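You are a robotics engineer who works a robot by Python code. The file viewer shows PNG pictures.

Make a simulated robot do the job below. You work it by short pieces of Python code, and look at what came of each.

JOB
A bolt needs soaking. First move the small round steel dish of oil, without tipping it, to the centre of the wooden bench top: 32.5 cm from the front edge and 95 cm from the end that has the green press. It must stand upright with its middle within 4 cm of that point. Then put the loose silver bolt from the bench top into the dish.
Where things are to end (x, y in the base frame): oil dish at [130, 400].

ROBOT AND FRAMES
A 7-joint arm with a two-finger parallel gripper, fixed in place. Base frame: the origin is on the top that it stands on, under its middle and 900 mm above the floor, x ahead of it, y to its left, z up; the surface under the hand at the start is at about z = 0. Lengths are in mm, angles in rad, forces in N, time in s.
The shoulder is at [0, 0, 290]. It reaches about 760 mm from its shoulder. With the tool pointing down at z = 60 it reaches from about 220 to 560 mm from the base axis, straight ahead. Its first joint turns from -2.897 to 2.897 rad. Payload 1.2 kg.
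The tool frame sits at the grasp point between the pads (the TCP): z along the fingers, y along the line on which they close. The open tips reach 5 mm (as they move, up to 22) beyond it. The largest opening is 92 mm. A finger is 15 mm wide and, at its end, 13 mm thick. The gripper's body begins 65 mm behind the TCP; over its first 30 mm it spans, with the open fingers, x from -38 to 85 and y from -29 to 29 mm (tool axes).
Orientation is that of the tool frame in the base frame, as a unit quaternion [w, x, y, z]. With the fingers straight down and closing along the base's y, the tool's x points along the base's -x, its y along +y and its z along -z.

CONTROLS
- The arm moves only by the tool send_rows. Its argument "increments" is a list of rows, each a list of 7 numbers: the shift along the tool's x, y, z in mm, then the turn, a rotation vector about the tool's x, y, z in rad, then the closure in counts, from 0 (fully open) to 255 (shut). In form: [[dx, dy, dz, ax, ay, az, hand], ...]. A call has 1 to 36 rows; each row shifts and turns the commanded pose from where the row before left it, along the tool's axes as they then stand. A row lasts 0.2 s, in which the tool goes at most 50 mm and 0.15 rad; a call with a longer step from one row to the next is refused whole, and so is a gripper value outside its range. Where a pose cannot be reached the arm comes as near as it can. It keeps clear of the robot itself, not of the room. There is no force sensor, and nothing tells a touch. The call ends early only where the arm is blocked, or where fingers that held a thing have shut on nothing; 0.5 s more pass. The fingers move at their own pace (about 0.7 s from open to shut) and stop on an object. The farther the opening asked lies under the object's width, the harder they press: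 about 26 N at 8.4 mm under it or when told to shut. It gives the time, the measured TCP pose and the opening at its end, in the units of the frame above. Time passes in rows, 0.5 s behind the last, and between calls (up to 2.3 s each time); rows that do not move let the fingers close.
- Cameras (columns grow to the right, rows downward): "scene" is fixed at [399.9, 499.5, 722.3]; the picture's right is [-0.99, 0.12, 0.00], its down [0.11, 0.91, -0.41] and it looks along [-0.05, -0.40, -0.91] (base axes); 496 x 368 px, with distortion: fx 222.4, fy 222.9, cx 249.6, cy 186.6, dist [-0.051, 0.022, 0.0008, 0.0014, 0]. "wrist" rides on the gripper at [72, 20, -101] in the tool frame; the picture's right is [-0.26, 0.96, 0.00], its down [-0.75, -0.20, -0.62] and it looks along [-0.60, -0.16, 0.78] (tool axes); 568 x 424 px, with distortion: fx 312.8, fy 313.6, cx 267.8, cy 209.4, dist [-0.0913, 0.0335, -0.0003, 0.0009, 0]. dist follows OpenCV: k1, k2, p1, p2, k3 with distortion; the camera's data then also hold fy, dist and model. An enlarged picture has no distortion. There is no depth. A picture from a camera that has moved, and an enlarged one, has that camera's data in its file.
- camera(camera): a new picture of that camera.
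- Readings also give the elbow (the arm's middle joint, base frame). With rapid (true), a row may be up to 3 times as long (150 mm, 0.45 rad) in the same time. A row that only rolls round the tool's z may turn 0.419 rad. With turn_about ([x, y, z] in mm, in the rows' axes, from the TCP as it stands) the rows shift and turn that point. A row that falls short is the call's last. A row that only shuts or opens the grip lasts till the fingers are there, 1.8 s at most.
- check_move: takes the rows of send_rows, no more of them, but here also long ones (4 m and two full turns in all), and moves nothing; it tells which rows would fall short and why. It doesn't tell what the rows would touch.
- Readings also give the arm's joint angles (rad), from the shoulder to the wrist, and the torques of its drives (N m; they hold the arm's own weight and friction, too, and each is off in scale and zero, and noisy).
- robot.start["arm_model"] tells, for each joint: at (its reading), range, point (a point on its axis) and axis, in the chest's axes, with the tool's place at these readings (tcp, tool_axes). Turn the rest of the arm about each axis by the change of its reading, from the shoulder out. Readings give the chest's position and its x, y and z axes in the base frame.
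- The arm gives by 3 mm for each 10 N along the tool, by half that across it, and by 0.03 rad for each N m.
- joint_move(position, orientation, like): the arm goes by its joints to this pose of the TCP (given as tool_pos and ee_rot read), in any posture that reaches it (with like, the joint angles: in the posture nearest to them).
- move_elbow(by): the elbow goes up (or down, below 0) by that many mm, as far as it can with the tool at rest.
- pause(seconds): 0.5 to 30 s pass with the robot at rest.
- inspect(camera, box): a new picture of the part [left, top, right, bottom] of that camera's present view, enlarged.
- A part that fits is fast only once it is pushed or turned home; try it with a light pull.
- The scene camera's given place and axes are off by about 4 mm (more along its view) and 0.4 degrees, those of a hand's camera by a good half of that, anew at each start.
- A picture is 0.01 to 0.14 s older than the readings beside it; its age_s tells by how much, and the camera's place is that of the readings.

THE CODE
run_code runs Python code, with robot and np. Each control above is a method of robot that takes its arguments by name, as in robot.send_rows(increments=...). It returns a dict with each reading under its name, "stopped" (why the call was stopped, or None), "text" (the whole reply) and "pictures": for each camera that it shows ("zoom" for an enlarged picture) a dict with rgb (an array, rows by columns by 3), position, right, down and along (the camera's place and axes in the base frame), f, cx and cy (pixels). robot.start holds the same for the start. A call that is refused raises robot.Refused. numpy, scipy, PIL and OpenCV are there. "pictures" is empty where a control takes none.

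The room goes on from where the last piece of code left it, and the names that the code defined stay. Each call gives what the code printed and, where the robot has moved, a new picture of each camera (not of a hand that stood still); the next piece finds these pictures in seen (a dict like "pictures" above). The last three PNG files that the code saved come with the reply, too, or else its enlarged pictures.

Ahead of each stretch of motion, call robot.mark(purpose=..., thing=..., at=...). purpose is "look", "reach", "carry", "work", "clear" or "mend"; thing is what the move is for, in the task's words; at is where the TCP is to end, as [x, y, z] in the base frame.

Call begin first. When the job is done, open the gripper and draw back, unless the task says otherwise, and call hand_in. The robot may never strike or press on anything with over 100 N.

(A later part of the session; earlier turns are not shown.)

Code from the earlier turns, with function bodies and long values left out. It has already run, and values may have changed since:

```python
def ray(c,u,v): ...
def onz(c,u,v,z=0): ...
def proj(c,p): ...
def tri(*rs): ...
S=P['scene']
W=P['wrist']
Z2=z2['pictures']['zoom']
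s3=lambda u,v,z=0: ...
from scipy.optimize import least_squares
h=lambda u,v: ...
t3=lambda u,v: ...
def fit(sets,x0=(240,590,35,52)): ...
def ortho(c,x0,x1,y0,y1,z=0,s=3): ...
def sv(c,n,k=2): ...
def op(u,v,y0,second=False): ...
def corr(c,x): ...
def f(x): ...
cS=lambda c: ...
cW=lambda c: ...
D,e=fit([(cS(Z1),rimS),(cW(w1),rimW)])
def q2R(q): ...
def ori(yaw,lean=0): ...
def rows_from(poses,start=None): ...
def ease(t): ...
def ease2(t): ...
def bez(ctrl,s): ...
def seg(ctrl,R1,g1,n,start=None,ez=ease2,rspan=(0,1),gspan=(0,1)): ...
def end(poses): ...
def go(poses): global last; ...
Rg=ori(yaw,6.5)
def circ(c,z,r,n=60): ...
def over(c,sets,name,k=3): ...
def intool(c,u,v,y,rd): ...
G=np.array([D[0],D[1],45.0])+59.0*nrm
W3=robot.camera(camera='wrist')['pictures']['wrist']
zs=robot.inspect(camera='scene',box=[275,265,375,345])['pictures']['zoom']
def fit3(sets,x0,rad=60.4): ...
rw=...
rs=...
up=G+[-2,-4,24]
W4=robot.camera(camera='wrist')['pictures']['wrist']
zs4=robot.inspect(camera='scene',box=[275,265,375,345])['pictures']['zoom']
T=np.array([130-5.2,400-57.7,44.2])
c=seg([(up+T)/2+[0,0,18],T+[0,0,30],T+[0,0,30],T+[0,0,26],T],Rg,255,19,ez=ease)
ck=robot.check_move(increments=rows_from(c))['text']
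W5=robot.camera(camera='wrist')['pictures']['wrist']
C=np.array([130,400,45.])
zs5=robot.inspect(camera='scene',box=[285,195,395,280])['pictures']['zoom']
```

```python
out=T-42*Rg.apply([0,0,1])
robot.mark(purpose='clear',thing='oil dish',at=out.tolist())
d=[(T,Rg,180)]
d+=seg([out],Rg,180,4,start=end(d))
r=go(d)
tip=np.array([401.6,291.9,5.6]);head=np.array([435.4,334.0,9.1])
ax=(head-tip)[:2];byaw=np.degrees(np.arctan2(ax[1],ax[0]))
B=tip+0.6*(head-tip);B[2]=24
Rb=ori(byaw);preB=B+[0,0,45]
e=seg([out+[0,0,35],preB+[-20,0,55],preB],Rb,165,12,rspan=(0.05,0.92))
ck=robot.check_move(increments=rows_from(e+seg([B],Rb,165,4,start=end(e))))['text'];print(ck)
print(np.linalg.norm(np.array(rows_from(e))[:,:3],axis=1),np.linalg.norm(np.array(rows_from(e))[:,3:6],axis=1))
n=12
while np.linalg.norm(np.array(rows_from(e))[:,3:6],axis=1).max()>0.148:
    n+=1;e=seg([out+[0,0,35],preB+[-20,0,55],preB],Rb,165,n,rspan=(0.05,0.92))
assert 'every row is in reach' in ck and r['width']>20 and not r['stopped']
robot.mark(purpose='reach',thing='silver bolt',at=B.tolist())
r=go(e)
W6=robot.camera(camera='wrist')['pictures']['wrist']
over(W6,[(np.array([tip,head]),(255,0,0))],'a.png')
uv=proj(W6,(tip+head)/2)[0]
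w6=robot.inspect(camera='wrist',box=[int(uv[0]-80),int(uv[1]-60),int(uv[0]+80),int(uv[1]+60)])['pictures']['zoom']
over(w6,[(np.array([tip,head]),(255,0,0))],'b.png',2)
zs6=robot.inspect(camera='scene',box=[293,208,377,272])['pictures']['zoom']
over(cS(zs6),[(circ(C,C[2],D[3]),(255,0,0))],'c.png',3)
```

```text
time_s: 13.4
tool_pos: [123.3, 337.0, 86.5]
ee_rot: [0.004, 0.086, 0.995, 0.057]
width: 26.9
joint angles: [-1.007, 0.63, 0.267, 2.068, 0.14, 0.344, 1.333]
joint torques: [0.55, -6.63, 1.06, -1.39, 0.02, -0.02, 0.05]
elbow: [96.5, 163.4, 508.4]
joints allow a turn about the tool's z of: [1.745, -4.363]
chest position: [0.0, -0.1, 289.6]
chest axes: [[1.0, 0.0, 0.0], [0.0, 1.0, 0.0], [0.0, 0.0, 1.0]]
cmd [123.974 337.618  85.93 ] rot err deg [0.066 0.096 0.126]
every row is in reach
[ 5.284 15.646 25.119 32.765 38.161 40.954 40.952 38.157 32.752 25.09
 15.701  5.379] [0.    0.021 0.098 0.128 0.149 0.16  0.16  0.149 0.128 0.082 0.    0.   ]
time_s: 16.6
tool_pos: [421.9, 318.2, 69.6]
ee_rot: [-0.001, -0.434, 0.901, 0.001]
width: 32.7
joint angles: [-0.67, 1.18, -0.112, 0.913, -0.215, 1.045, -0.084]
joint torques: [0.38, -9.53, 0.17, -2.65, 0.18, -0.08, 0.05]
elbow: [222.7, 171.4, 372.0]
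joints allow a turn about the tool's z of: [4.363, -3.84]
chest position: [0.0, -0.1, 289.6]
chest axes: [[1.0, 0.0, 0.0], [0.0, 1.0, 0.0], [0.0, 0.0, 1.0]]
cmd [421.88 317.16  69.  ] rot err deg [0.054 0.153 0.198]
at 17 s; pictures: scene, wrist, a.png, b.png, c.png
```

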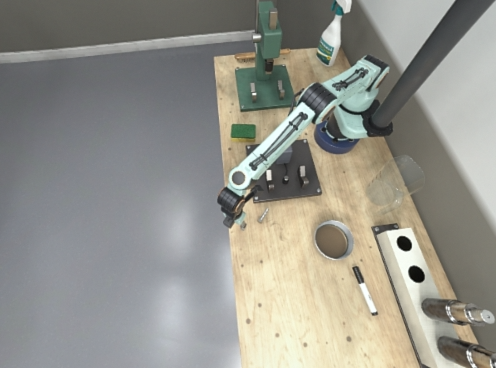

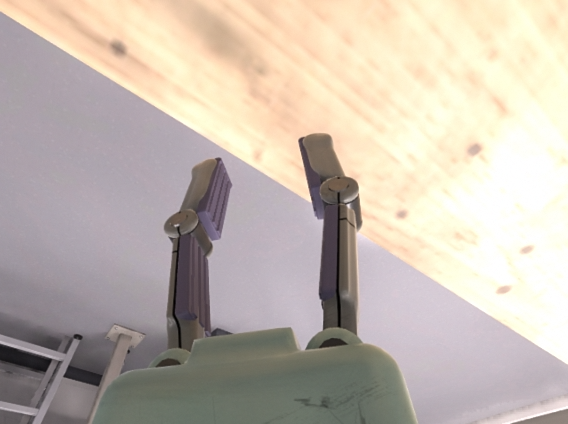

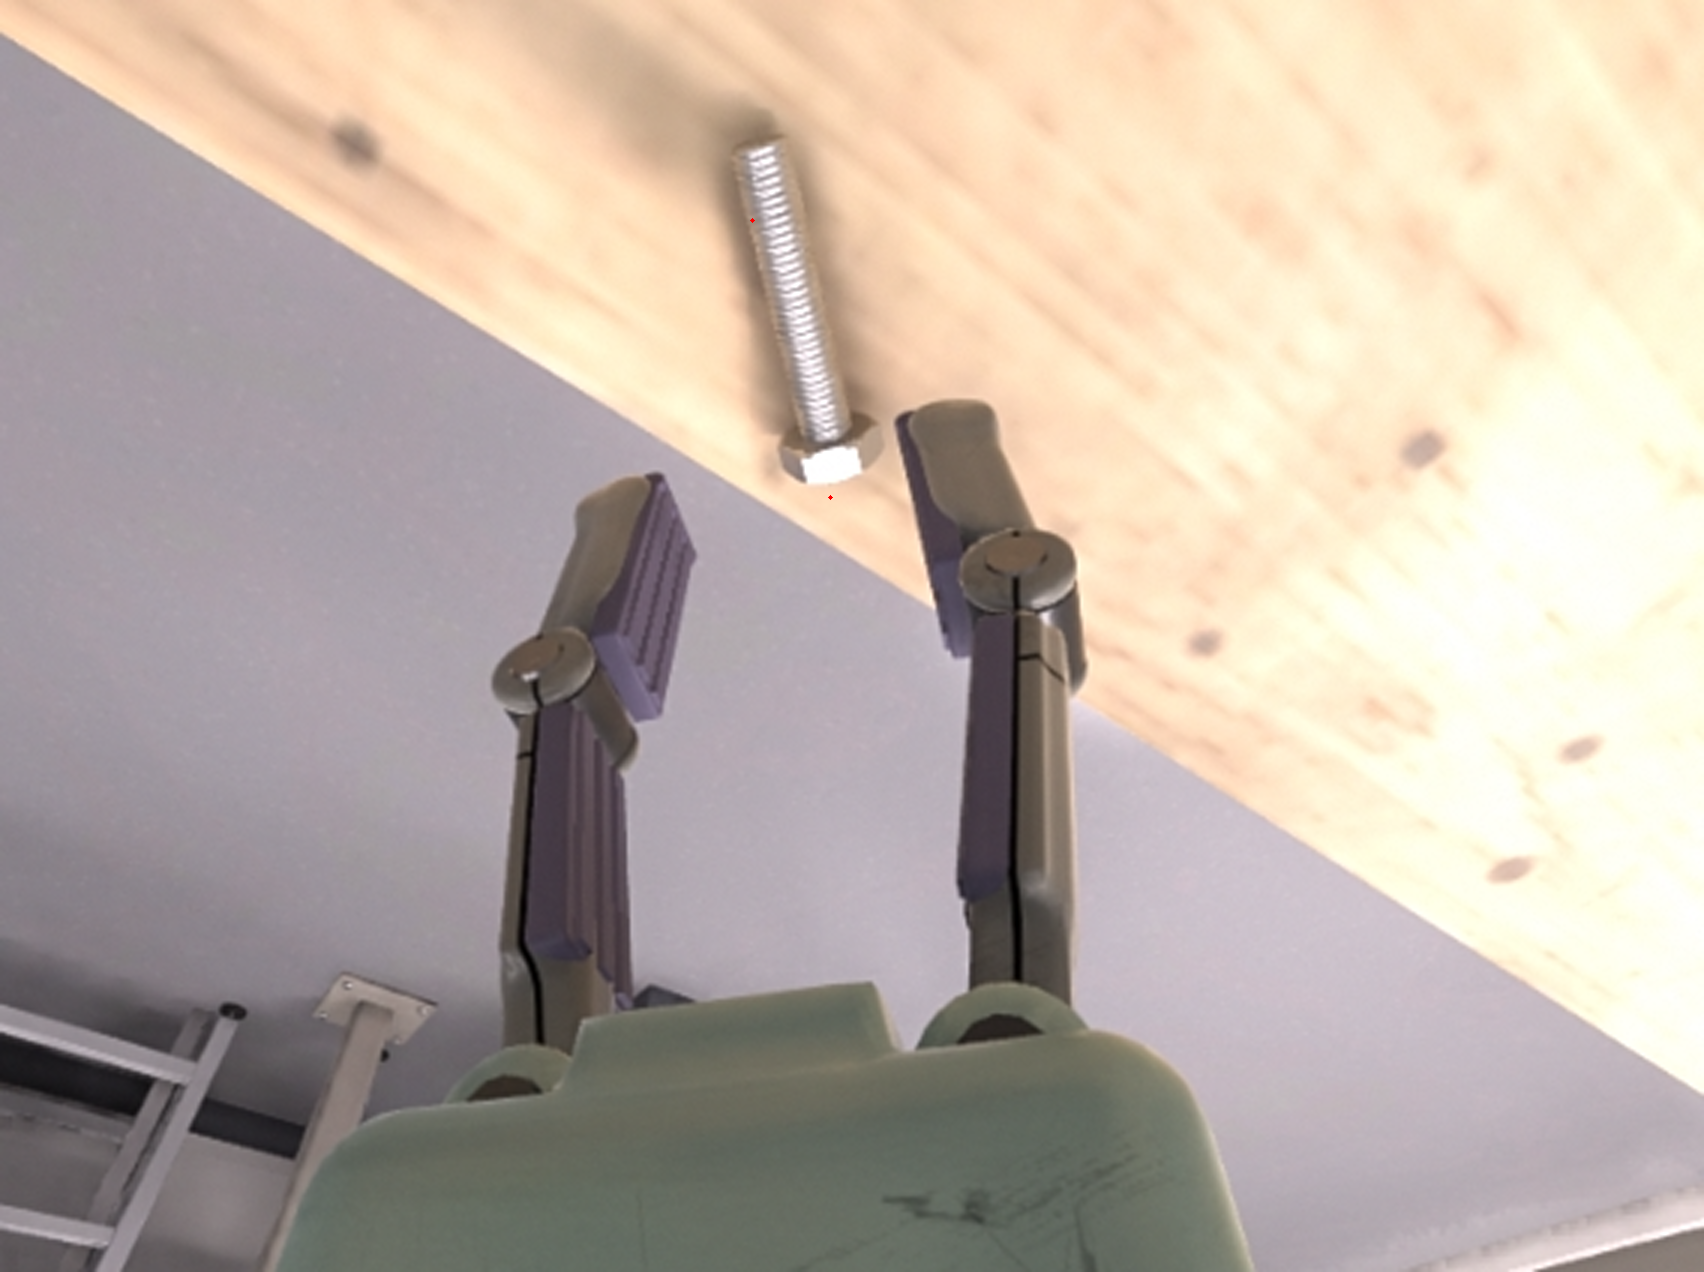

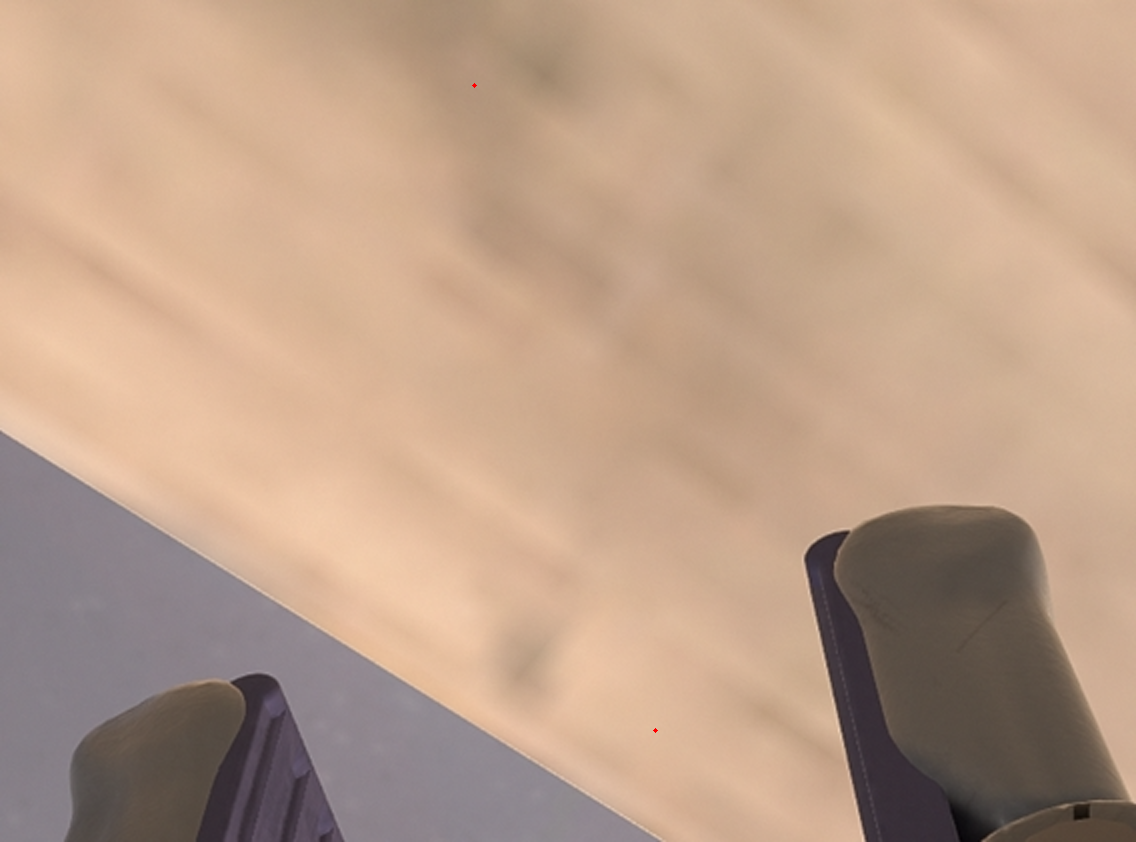

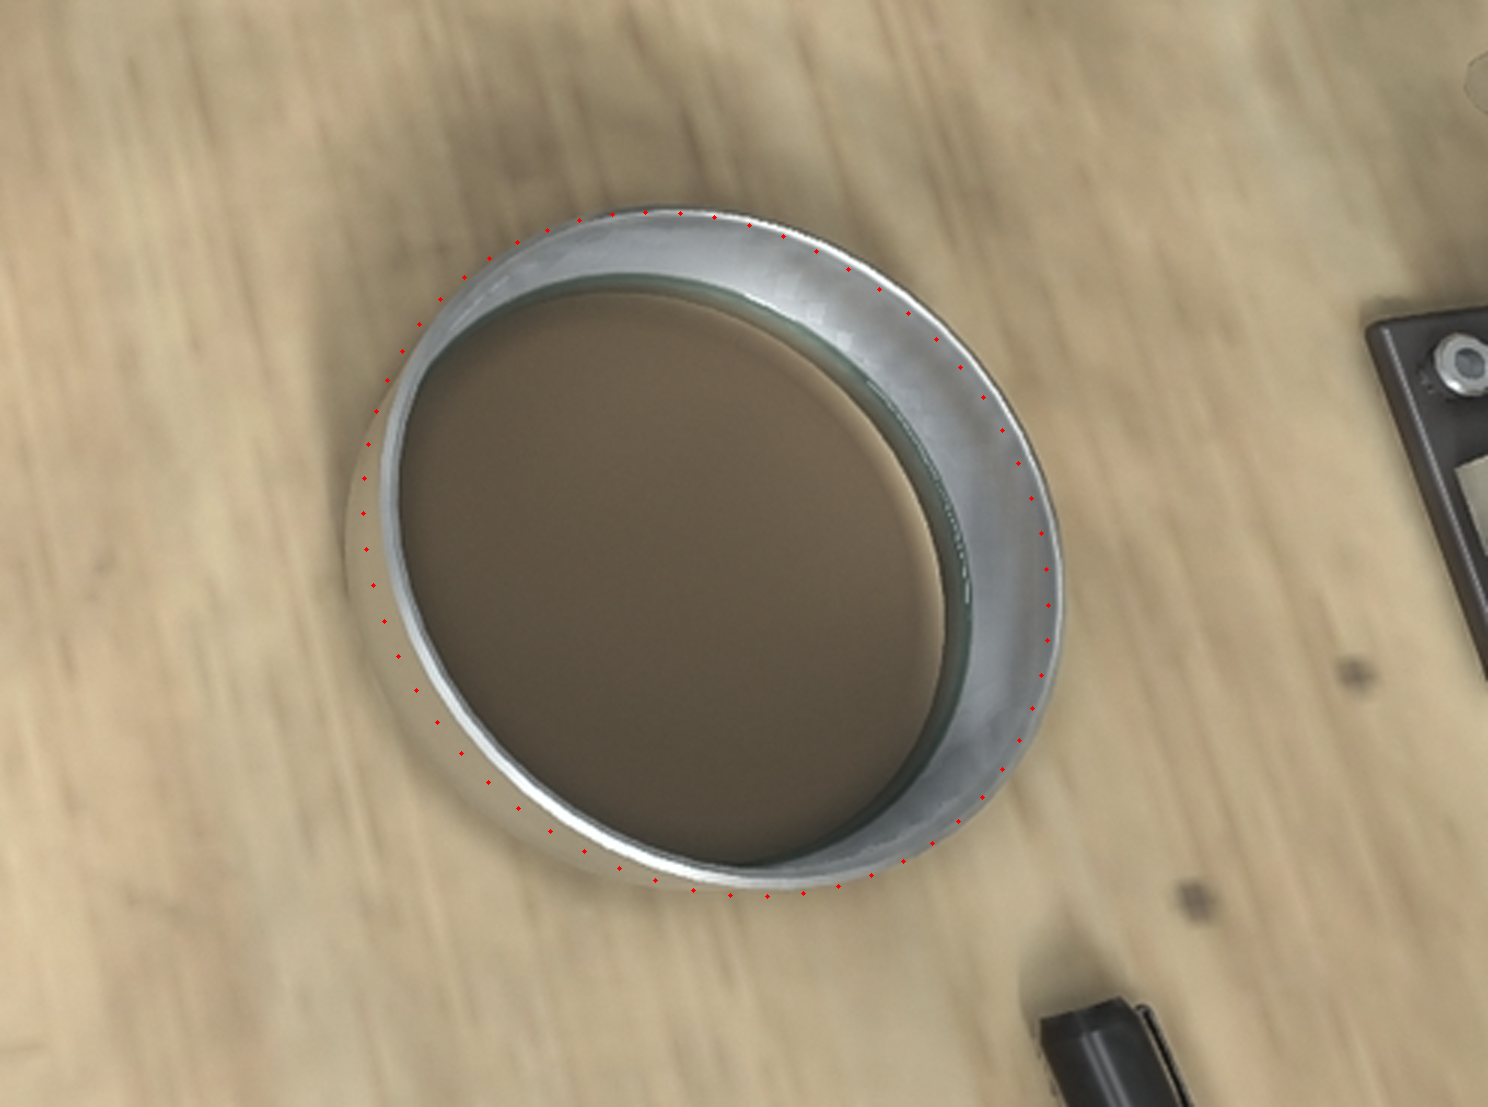

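```python
q1=robot.inspect(camera='scene',box=[222,182,305,244]);print(q1['text'])
b1=q1['pictures']['zoom'];sv(b1,'a.png',3)
S2=robot.camera(camera='scene')['pictures']['scene'];sv(S2,'b.png',3)
W7=robot.camera(camera='wrist')['pictures']['wrist'];sv(W7,'c.png',2)
print(onz(cS(S2),263,215,6))
```

```text
5.93 times; it has an f, cx and cy of its own
[326.448 283.627   6.   ]
at 17 s; pictures: a.png, b.png, c.png
```

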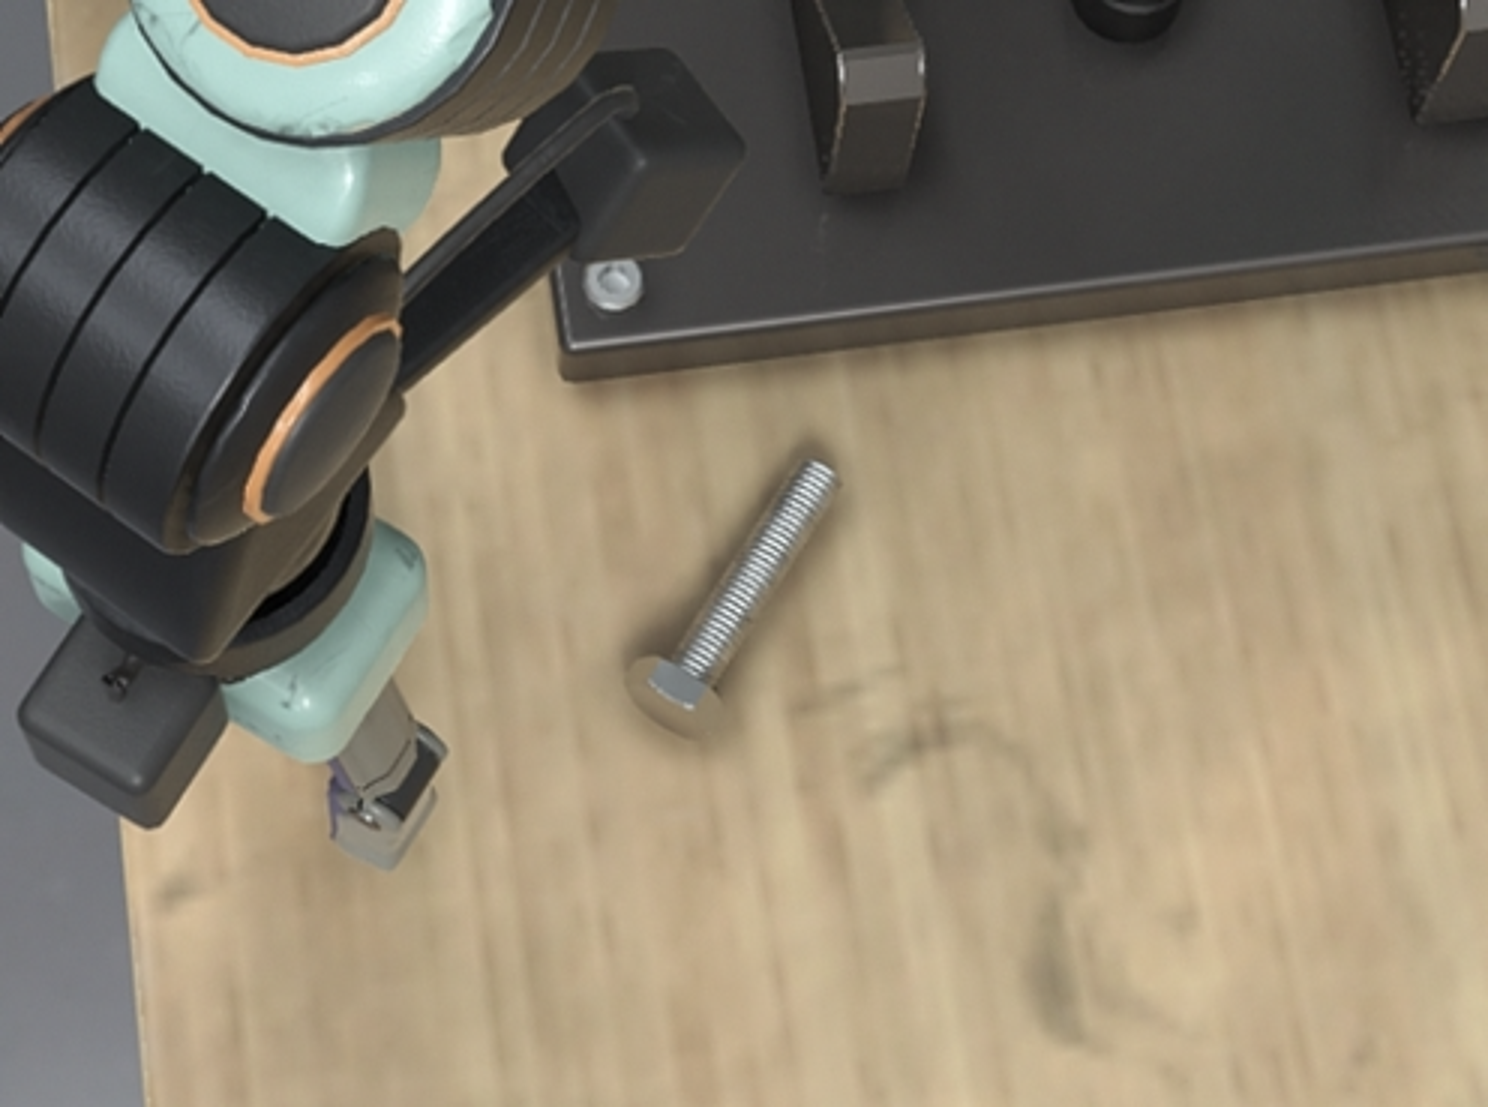

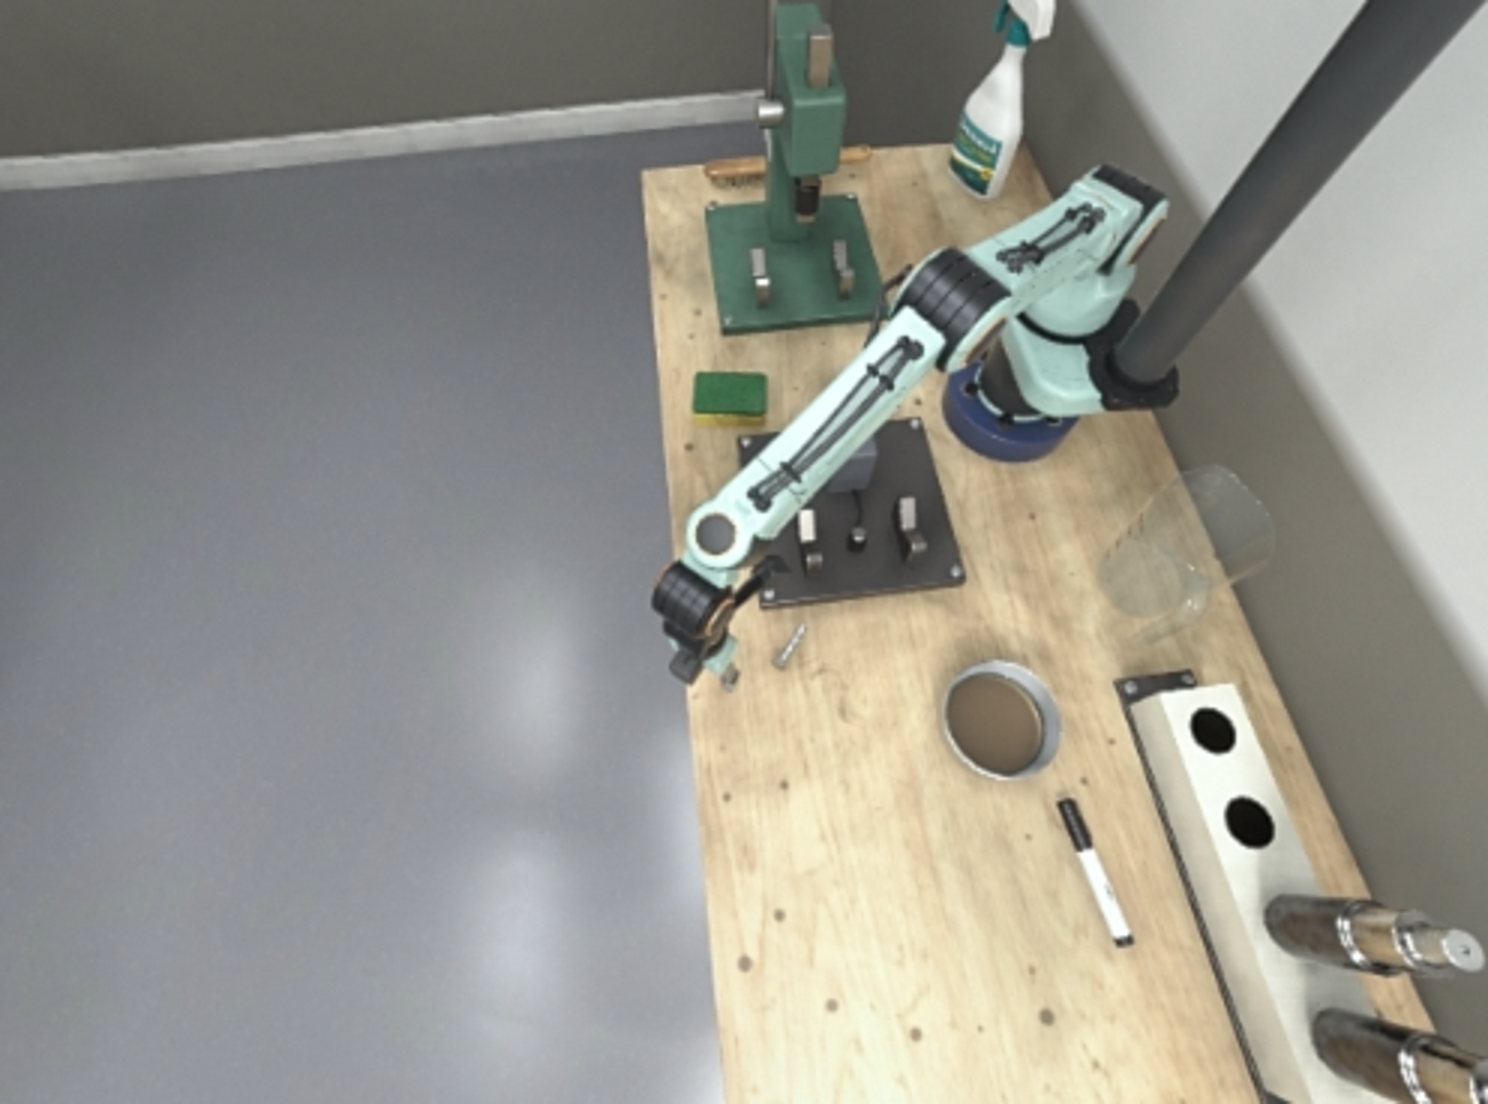

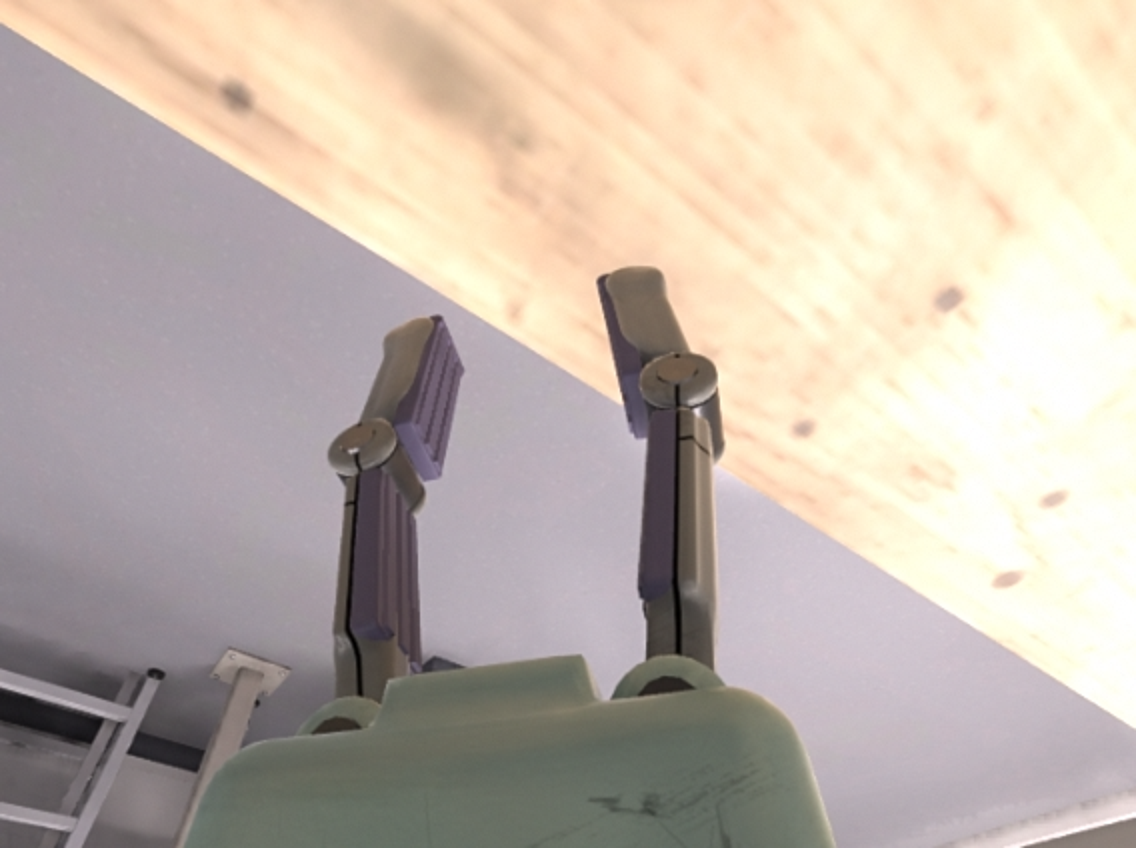

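```python
tip=onz(cS(b1),*t3(822,470),5.3);head=onz(cS(b1),*t3(675,697),9)
print(tip,head,np.linalg.norm(head-tip))
print('old by same way',onz(cS(Z2),224,123,5.3),onz(cS(Z2),169,206,9))
print('V near',tri(ray(cS(b1),*t3(880,75)),ray(cW(W),*t3(690,355))))
print('V far',tri(ray(cS(S),*t3(806,511)),ray(cW(W),*t3(552,393))))
print('button',tri(ray(cS(S),*t3(850,416)),ray(cW(W),*t3(246,352))))
ax=(head-tip)[:2];byaw=np.degrees(np.arctan2(ax[1],ax[0]))
B=tip+0.6*(head-tip);B[2]=24;Rb=ori(byaw);print(B,byaw)
for x,y in [(85,29),(85,-29)]: print(B+Rb.apply([x,y,-65]))
preB=B+[0,0,28]
e=seg([preB+[8,3,19],preB],Rb,165,6)
print(robot.check_move(increments=rows_from(e+seg([B],Rb,165,4,start=end(e))))['text'])
```

```text
[306.249 262.536   5.3  ] [340.937 304.021   9.   ] 54.20263514880439
old by same way [401.68  291.759   5.3  ] [435.487 333.869   9.   ]
V near (array([291.436, 209.183,  67.043]), [np.float64(0.07102544242595323), np.float64(0.07102544242614124)])
V far (array([291.101, 148.059,  67.283]), [np.float64(0.9440141208683555), np.float64(0.944014120868259)])
button (array([228.824,  58.146, 109.103]), [np.float64(0.6865121795473338), np.float64(0.6865121795472644)])
[327.062 287.427  24.   ] 50.100176922844916
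[250.291 240.82   89.   ]
[294.787 203.616  89.   ]
every row is in reach
at 17 s; pictures: scene, wrist
```

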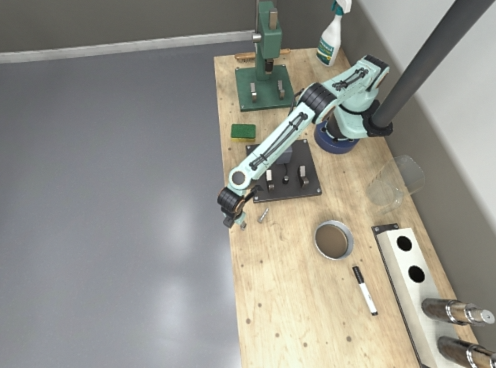

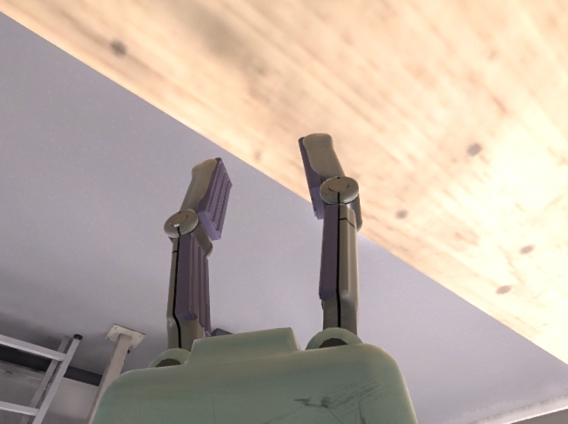

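```python
print('knot',onz(W7,117.8,47.2))
robot.mark(purpose='reach',thing='silver bolt',at=B.tolist())
r=go(e)
W8=robot.camera(camera='wrist')['pictures']['wrist']
over(W8,[(np.array([tip,head]),(255,0,0))],'a.png')
```

```text
knot [431.17  230.297   0.   ]
time_s: 18.8
tool_pos: [327.2, 288.3, 52.1]
ee_rot: [-0.001, -0.426, 0.904, 0.002]
width: 32.7
joint angles: [-0.834, 0.92, -0.202, 1.574, -0.206, 0.648, -0.044]
joint torques: [0.61, -7.67, -0.09, -1.96, 0.11, -0.06, 0.01]
elbow: [173.0, 177.8, 441.0]
joints allow a turn about the tool's z of: [3.84, -3.491]
chest position: [0.0, -0.1, 289.6]
chest axes: [[1.0, 0.0, 0.0], [0.0, 1.0, 0.0], [0.0, 0.0, 1.0]]
cmd [327.062 287.427  52.   ] rot err deg [0.159 0.201 0.363]
at 19 s; pictures: scene, wrist, a.png
```

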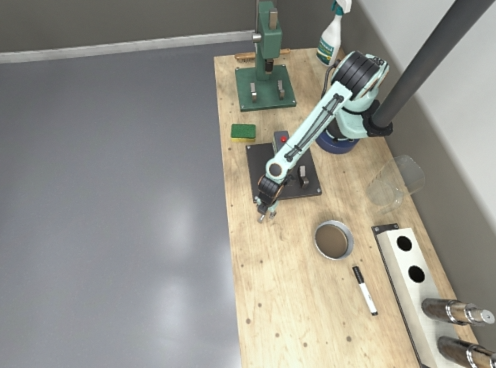

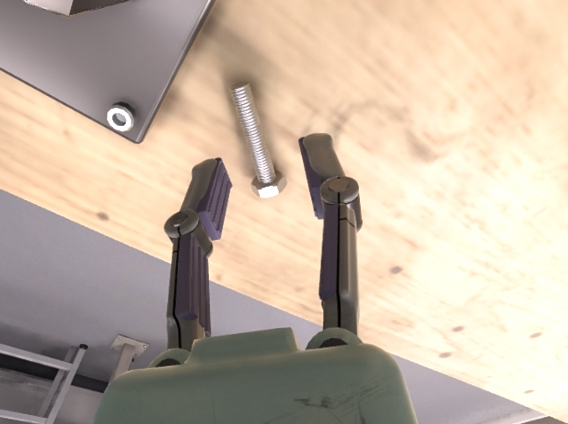

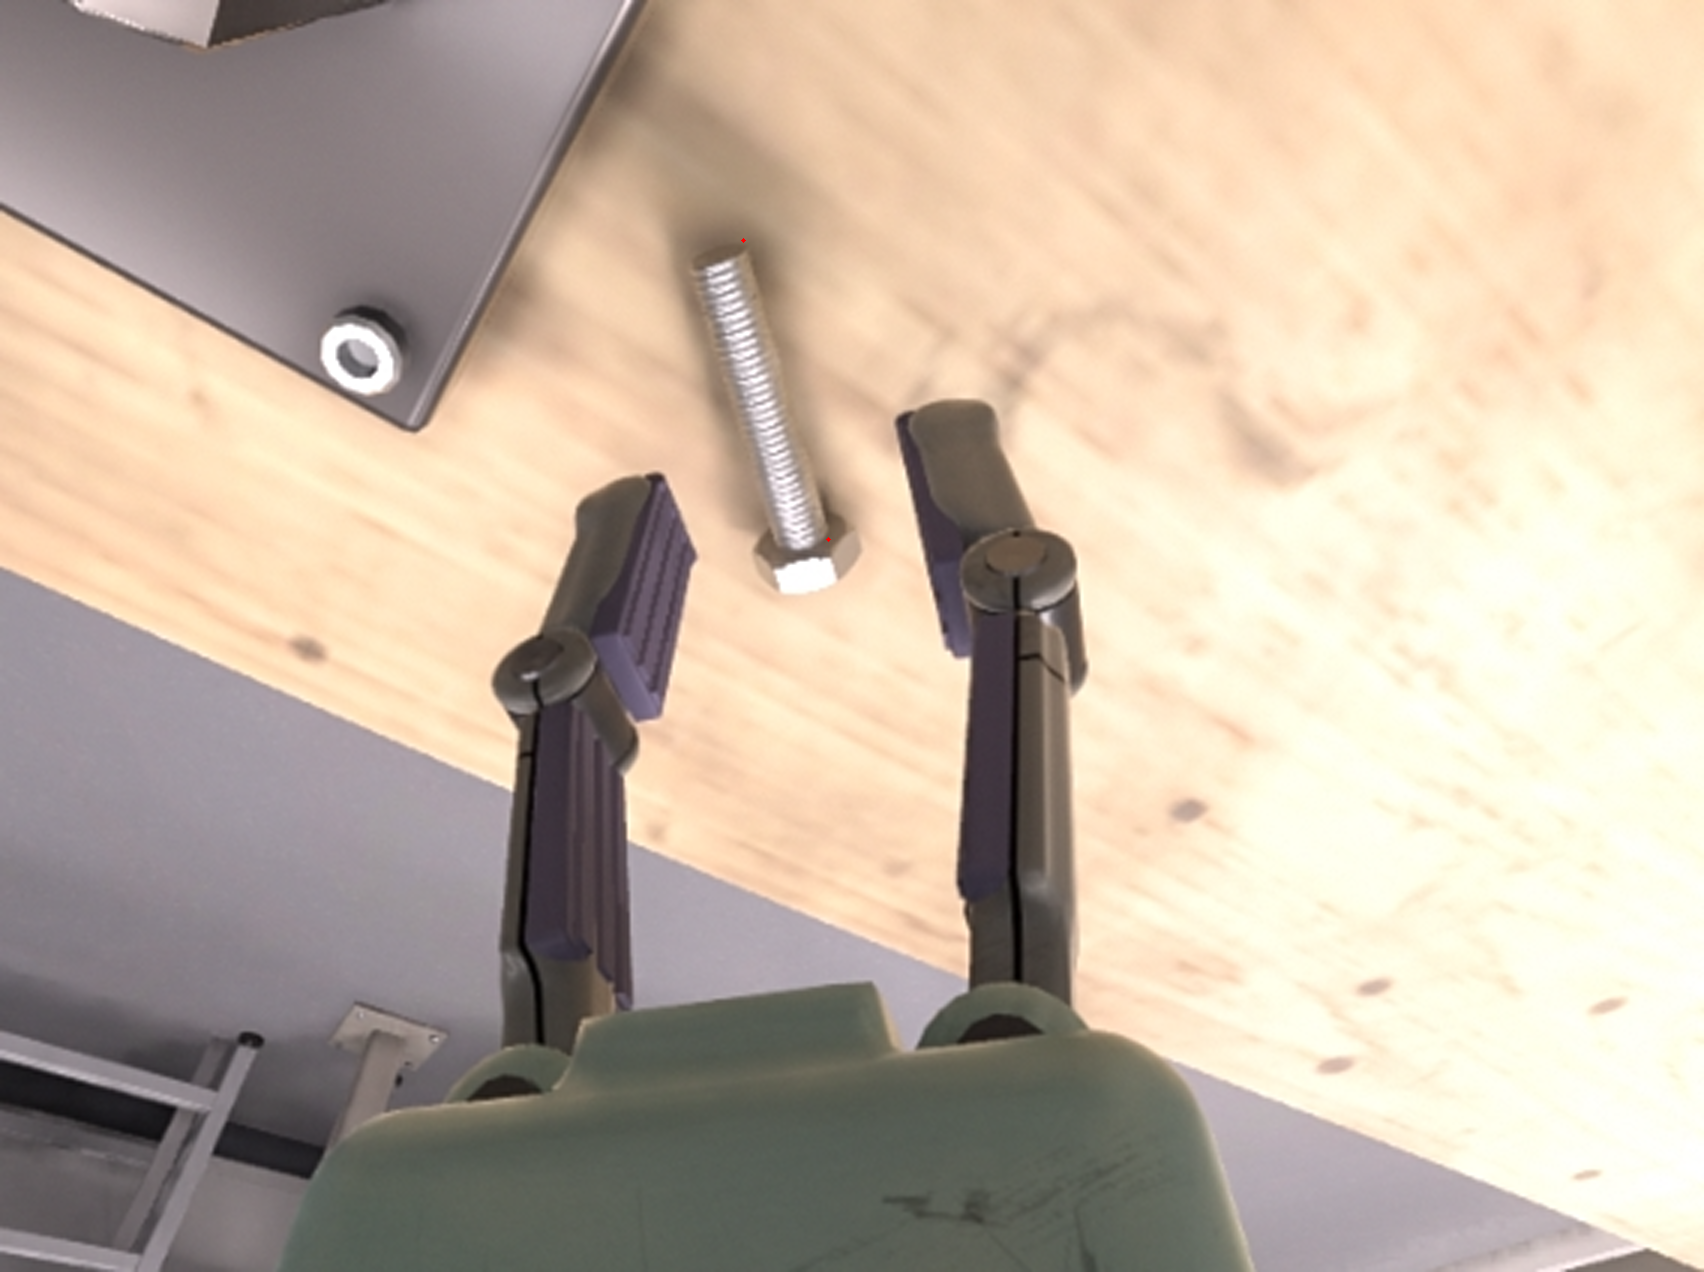

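```python
def intoolz(c,u,v,z,rd):
    o,d=ray(c,u,v);R=q2R(rd['ee_rot']);o=R.inv().apply(o-np.array(rd['tool_pos']));d=R.inv().apply(d)
    return o+d*(z-o[2])/d[2]
for z in (20,21.5):
    print([intoolz(W8,*t3(*p),z,last) for p in [(663,475),(697,555),(895,417)]])
tw=onz(W8,*t3(718,258),5.3);hw=onz(W8,*t3(807,555),9)
print(tw,hw,np.linalg.norm(hw-tw),np.degrees(np.arctan2(*(hw-tw)[1::-1])))
R=q2R(last['ee_rot']);print(R.inv().apply(np.array([tw,hw])-last['tool_pos']))
print(tri(ray(W8,*t3(718,258)),ray(cS(b1),*t3(822,470))),tri(ray(W8,*t3(807,555)),ray(cS(b1),*t3(675,697))))
print('knot',tri(ray(W8,*t3(308,648)),ray(W7,117.8,47.2)))
```

```text
[array([ 11.152, -18.054,  20.   ]), array([ -3.547, -17.879,  20.   ]), array([11.296, 16.691, 20.   ])]
[array([ 10.407, -18.526,  21.5  ]), array([ -4.474, -18.348,  21.5  ]), array([10.552, 16.649, 21.5  ])]
[310.69  260.875   5.3  ] [345.965 302.829   9.   ] 54.93769328010841 49.9433099086477
[[ 31.655  -4.935  46.782]
 [-23.155  -5.416  43.074]]
(array([308.134, 262.008,   8.55 ]), [np.float64(2.1396849741413027), np.float64(2.1396849741413346)]) (array([342.73 , 303.164,  11.7  ]), [np.float64(2.2176265152111676), np.float64(2.2176265152111636)])
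knot (array([429.842, 231.365,   2.997]), [np.float64(0.3149718449115599), np.float64(0.31497184491150215)])
at 19 s; pictures: none, as the robot has not moved
```

```python
B=np.array(last['tool_pos'])+Rb.apply([-3.5,-4.0,0]);B[2]=23.5
robot.mark(purpose='reach',thing='silver bolt',at=B.tolist())
g=seg([B+[0,0,14],B],Rb,175,4)
g+=[(B,Rb,255)]
r=go(g)
W9=robot.camera(camera='wrist')['pictures']['wrist'];sv(W9,'a.png',2)
```

```text
time_s: 20.7
tool_pos: [332.7, 288.6, 22.5]
ee_rot: [-0.002, -0.425, 0.905, 0.001]
width: 9.6
joint angles: [-0.819, 1.007, -0.194, 1.522, -0.204, 0.613, -0.044]
joint torques: [0.48, -8.36, -0.23, -1.78, 0.1, -0.05, 0.04]
elbow: [182.9, 188.8, 420.6]
joints allow a turn about the tool's z of: [3.84, -3.491]
chest position: [0.0, -0.1, 289.6]
chest axes: [[1.0, 0.0, 0.0], [0.0, 1.0, 0.0], [0.0, 0.0, 1.0]]
cmd [332.514 288.419  23.5  ] rot err deg [0.007 0.256 0.211]
at 21 s; pictures: scene, wrist, a.png
```

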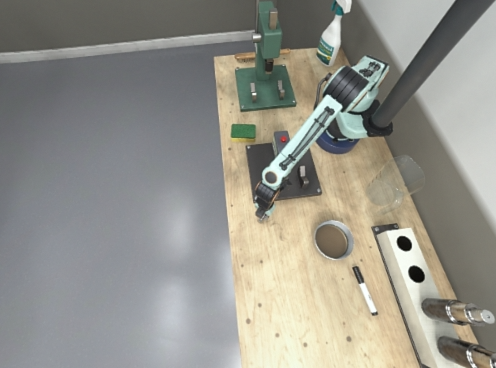

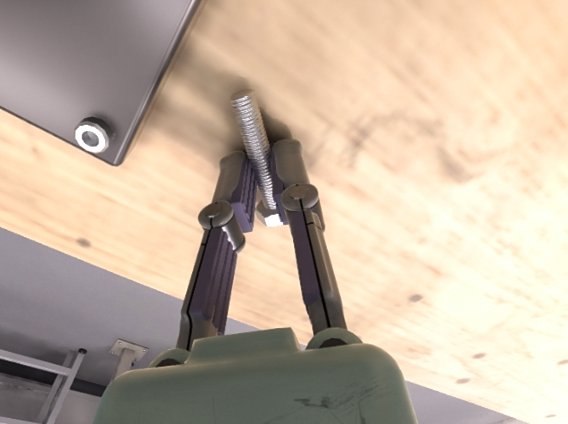

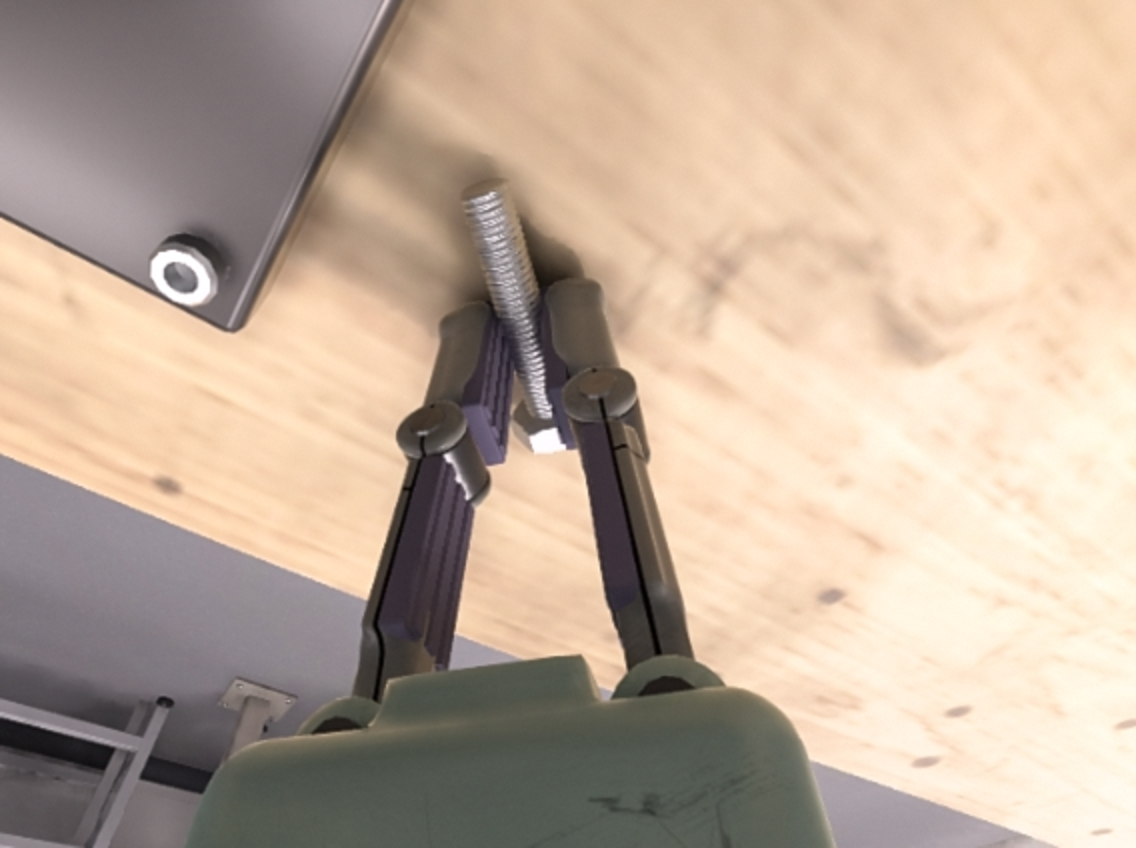

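```python
E=np.array([130.,401.,42.5])
robot.mark(purpose='carry',thing='silver bolt',at=E.tolist())
k=seg([B+[0,0,70],B+[-20,15,105],E+[0,0,90],E+[0,0,60],E],Rb,255,14,ez=ease)
print(np.array([p[0] for p in k]))
ck=robot.check_move(increments=rows_from(k))['text'];print(ck)
assert 'every row is in reach' in ck
r=go(k)
W10=robot.camera(camera='wrist')['pictures']['wrist'];over(W10,[(circ(C,45,D[3]),(255,0,0))],'a.png',2)
sv(robot.inspect(camera='scene',box=[285,195,395,280])['pictures']['zoom'],'b.png',2)
```

```text
[[332.512 288.421  24.565]
 [332.4   288.5    31.083]
 [331.136 289.335  46.063]
 [323.991 293.709  68.957]
 [303.496 305.62   91.67 ]
 [271.636 323.591 106.539]
 [234.521 344.164 113.596]
 [196.79  364.842 113.561]
 [162.768 383.332 105.699]
 [138.769 396.29   87.638]
 [130.897 400.519  65.11 ]
 [130.031 400.983  50.085]
 [130.    401.     43.565]
 [130.    401.     42.5  ]]
every row is in reach
time_s: 23.8
tool_pos: [129.7, 401.6, 43.2]
ee_rot: [-0.001, -0.425, 0.905, 0.001]
width: 9.6
joint angles: [-1.23, 0.904, 0.045, 1.644, 0.04, 0.593, 0.36]
joint torques: [0.5, -7.84, 0.39, -2.24, 0.1, -0.01, 0.03]
elbow: [82.6, 231.7, 446.4]
joints allow a turn about the tool's z of: [3.142, -0.698]
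chest position: [0.0, -0.1, 289.6]
chest axes: [[1.0, 0.0, 0.0], [0.0, 1.0, 0.0], [0.0, 0.0, 1.0]]
cmd [130.  401.   42.5] rot err deg [0.055 0.152 0.211]
at 24 s; pictures: scene, wrist, a.png, b.png
```

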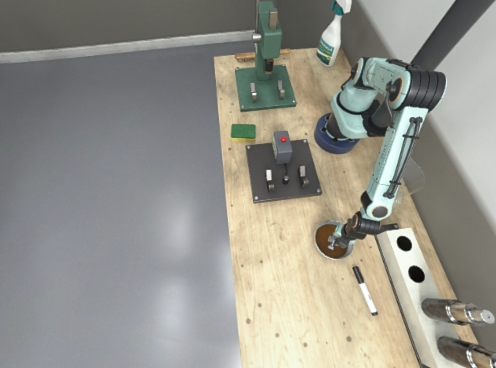

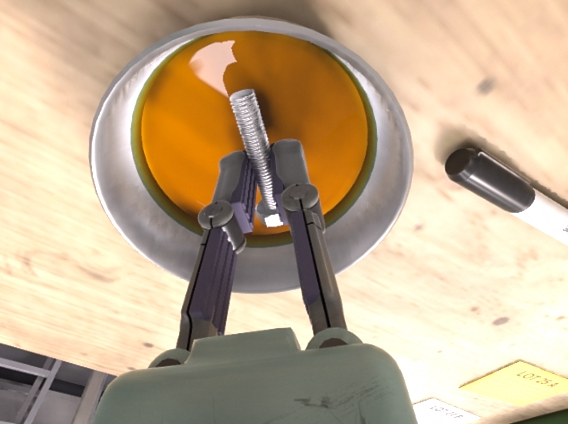

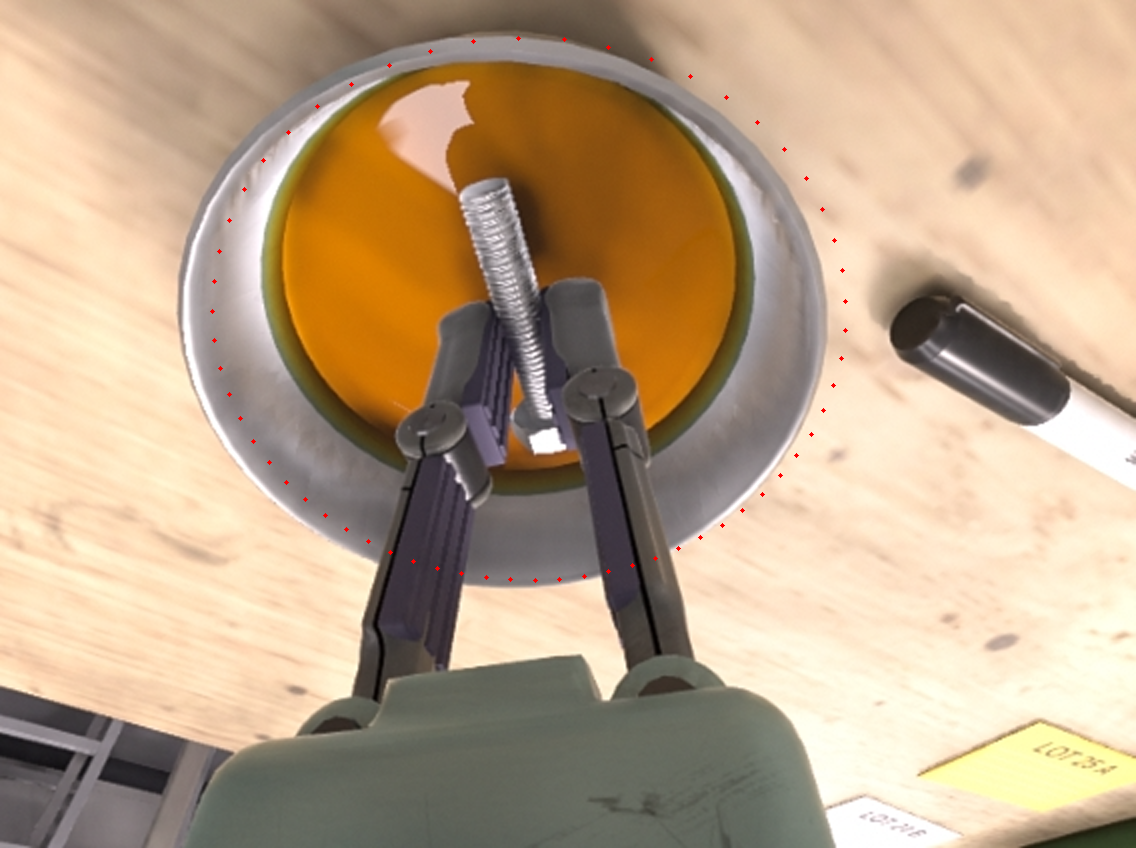

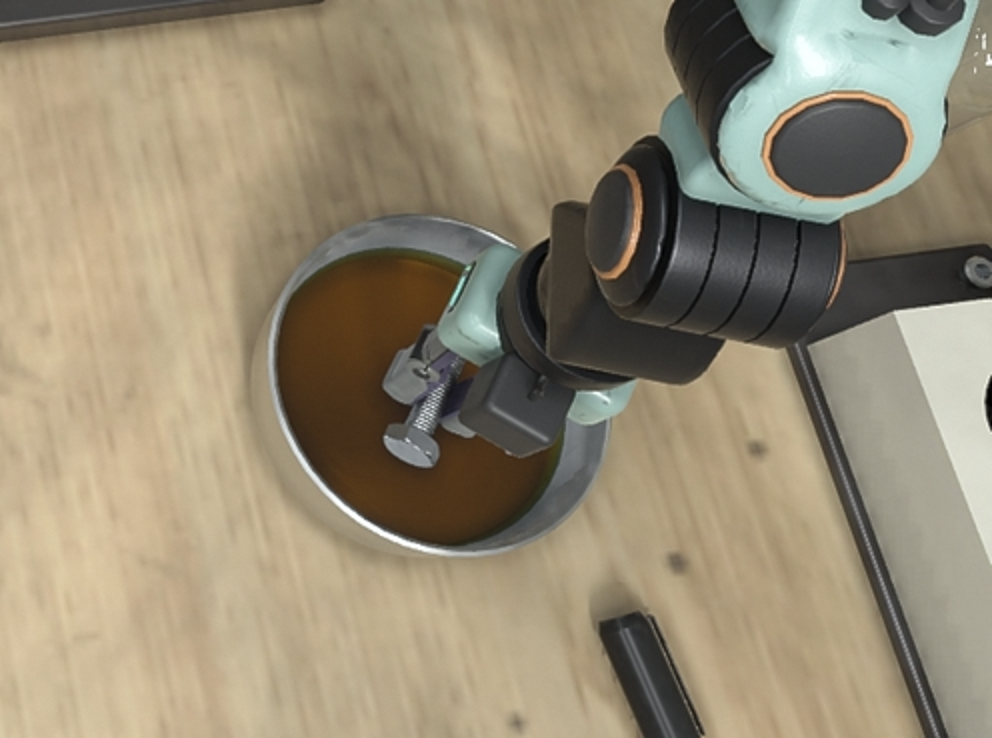

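```python
F=np.array([130.,401.,175.])
robot.mark(purpose='clear',thing='silver bolt',at=F.tolist())
m=[(E,Rb,180)]
m+=seg([F],Rb,0,7,start=end(m),gspan=(0.35,0.95))
r=go(m)
W11=robot.camera(camera='wrist')['pictures']['wrist'];sv(W11,'a.png',2)
zf=robot.inspect(camera='scene',box=[293,208,377,272])['pictures']['zoom']
over(cS(zf),[(circ(C,45,D[3]),(255,0,0))],'b.png',3)
sv(robot.camera(camera='scene')['pictures']['scene'],'c.png',3)
```

```text
time_s: 26.4
tool_pos: [129.1, 399.9, 175.5]
ee_rot: [-0.001, -0.424, 0.905, 0.003]
width: 91.5
joint angles: [-1.218, 0.599, 0.065, 1.627, 0.056, 0.915, 0.351]
joint torques: [0.4, -7.47, 0.42, -2.95, 0.13, 0.1, 0.07]
elbow: [61.9, 179.2, 512.3]
joints allow a turn about the tool's z of: [3.316, -0.698]
chest position: [0.0, -0.1, 289.6]
chest axes: [[1.0, 0.0, 0.0], [0.0, 1.0, 0.0], [0.0, 0.0, 1.0]]
cmd [130. 401. 175.] rot err deg [0.263 0.25  0.107]
at 26 s; pictures: scene, wrist, a.png, b.png, c.png
```

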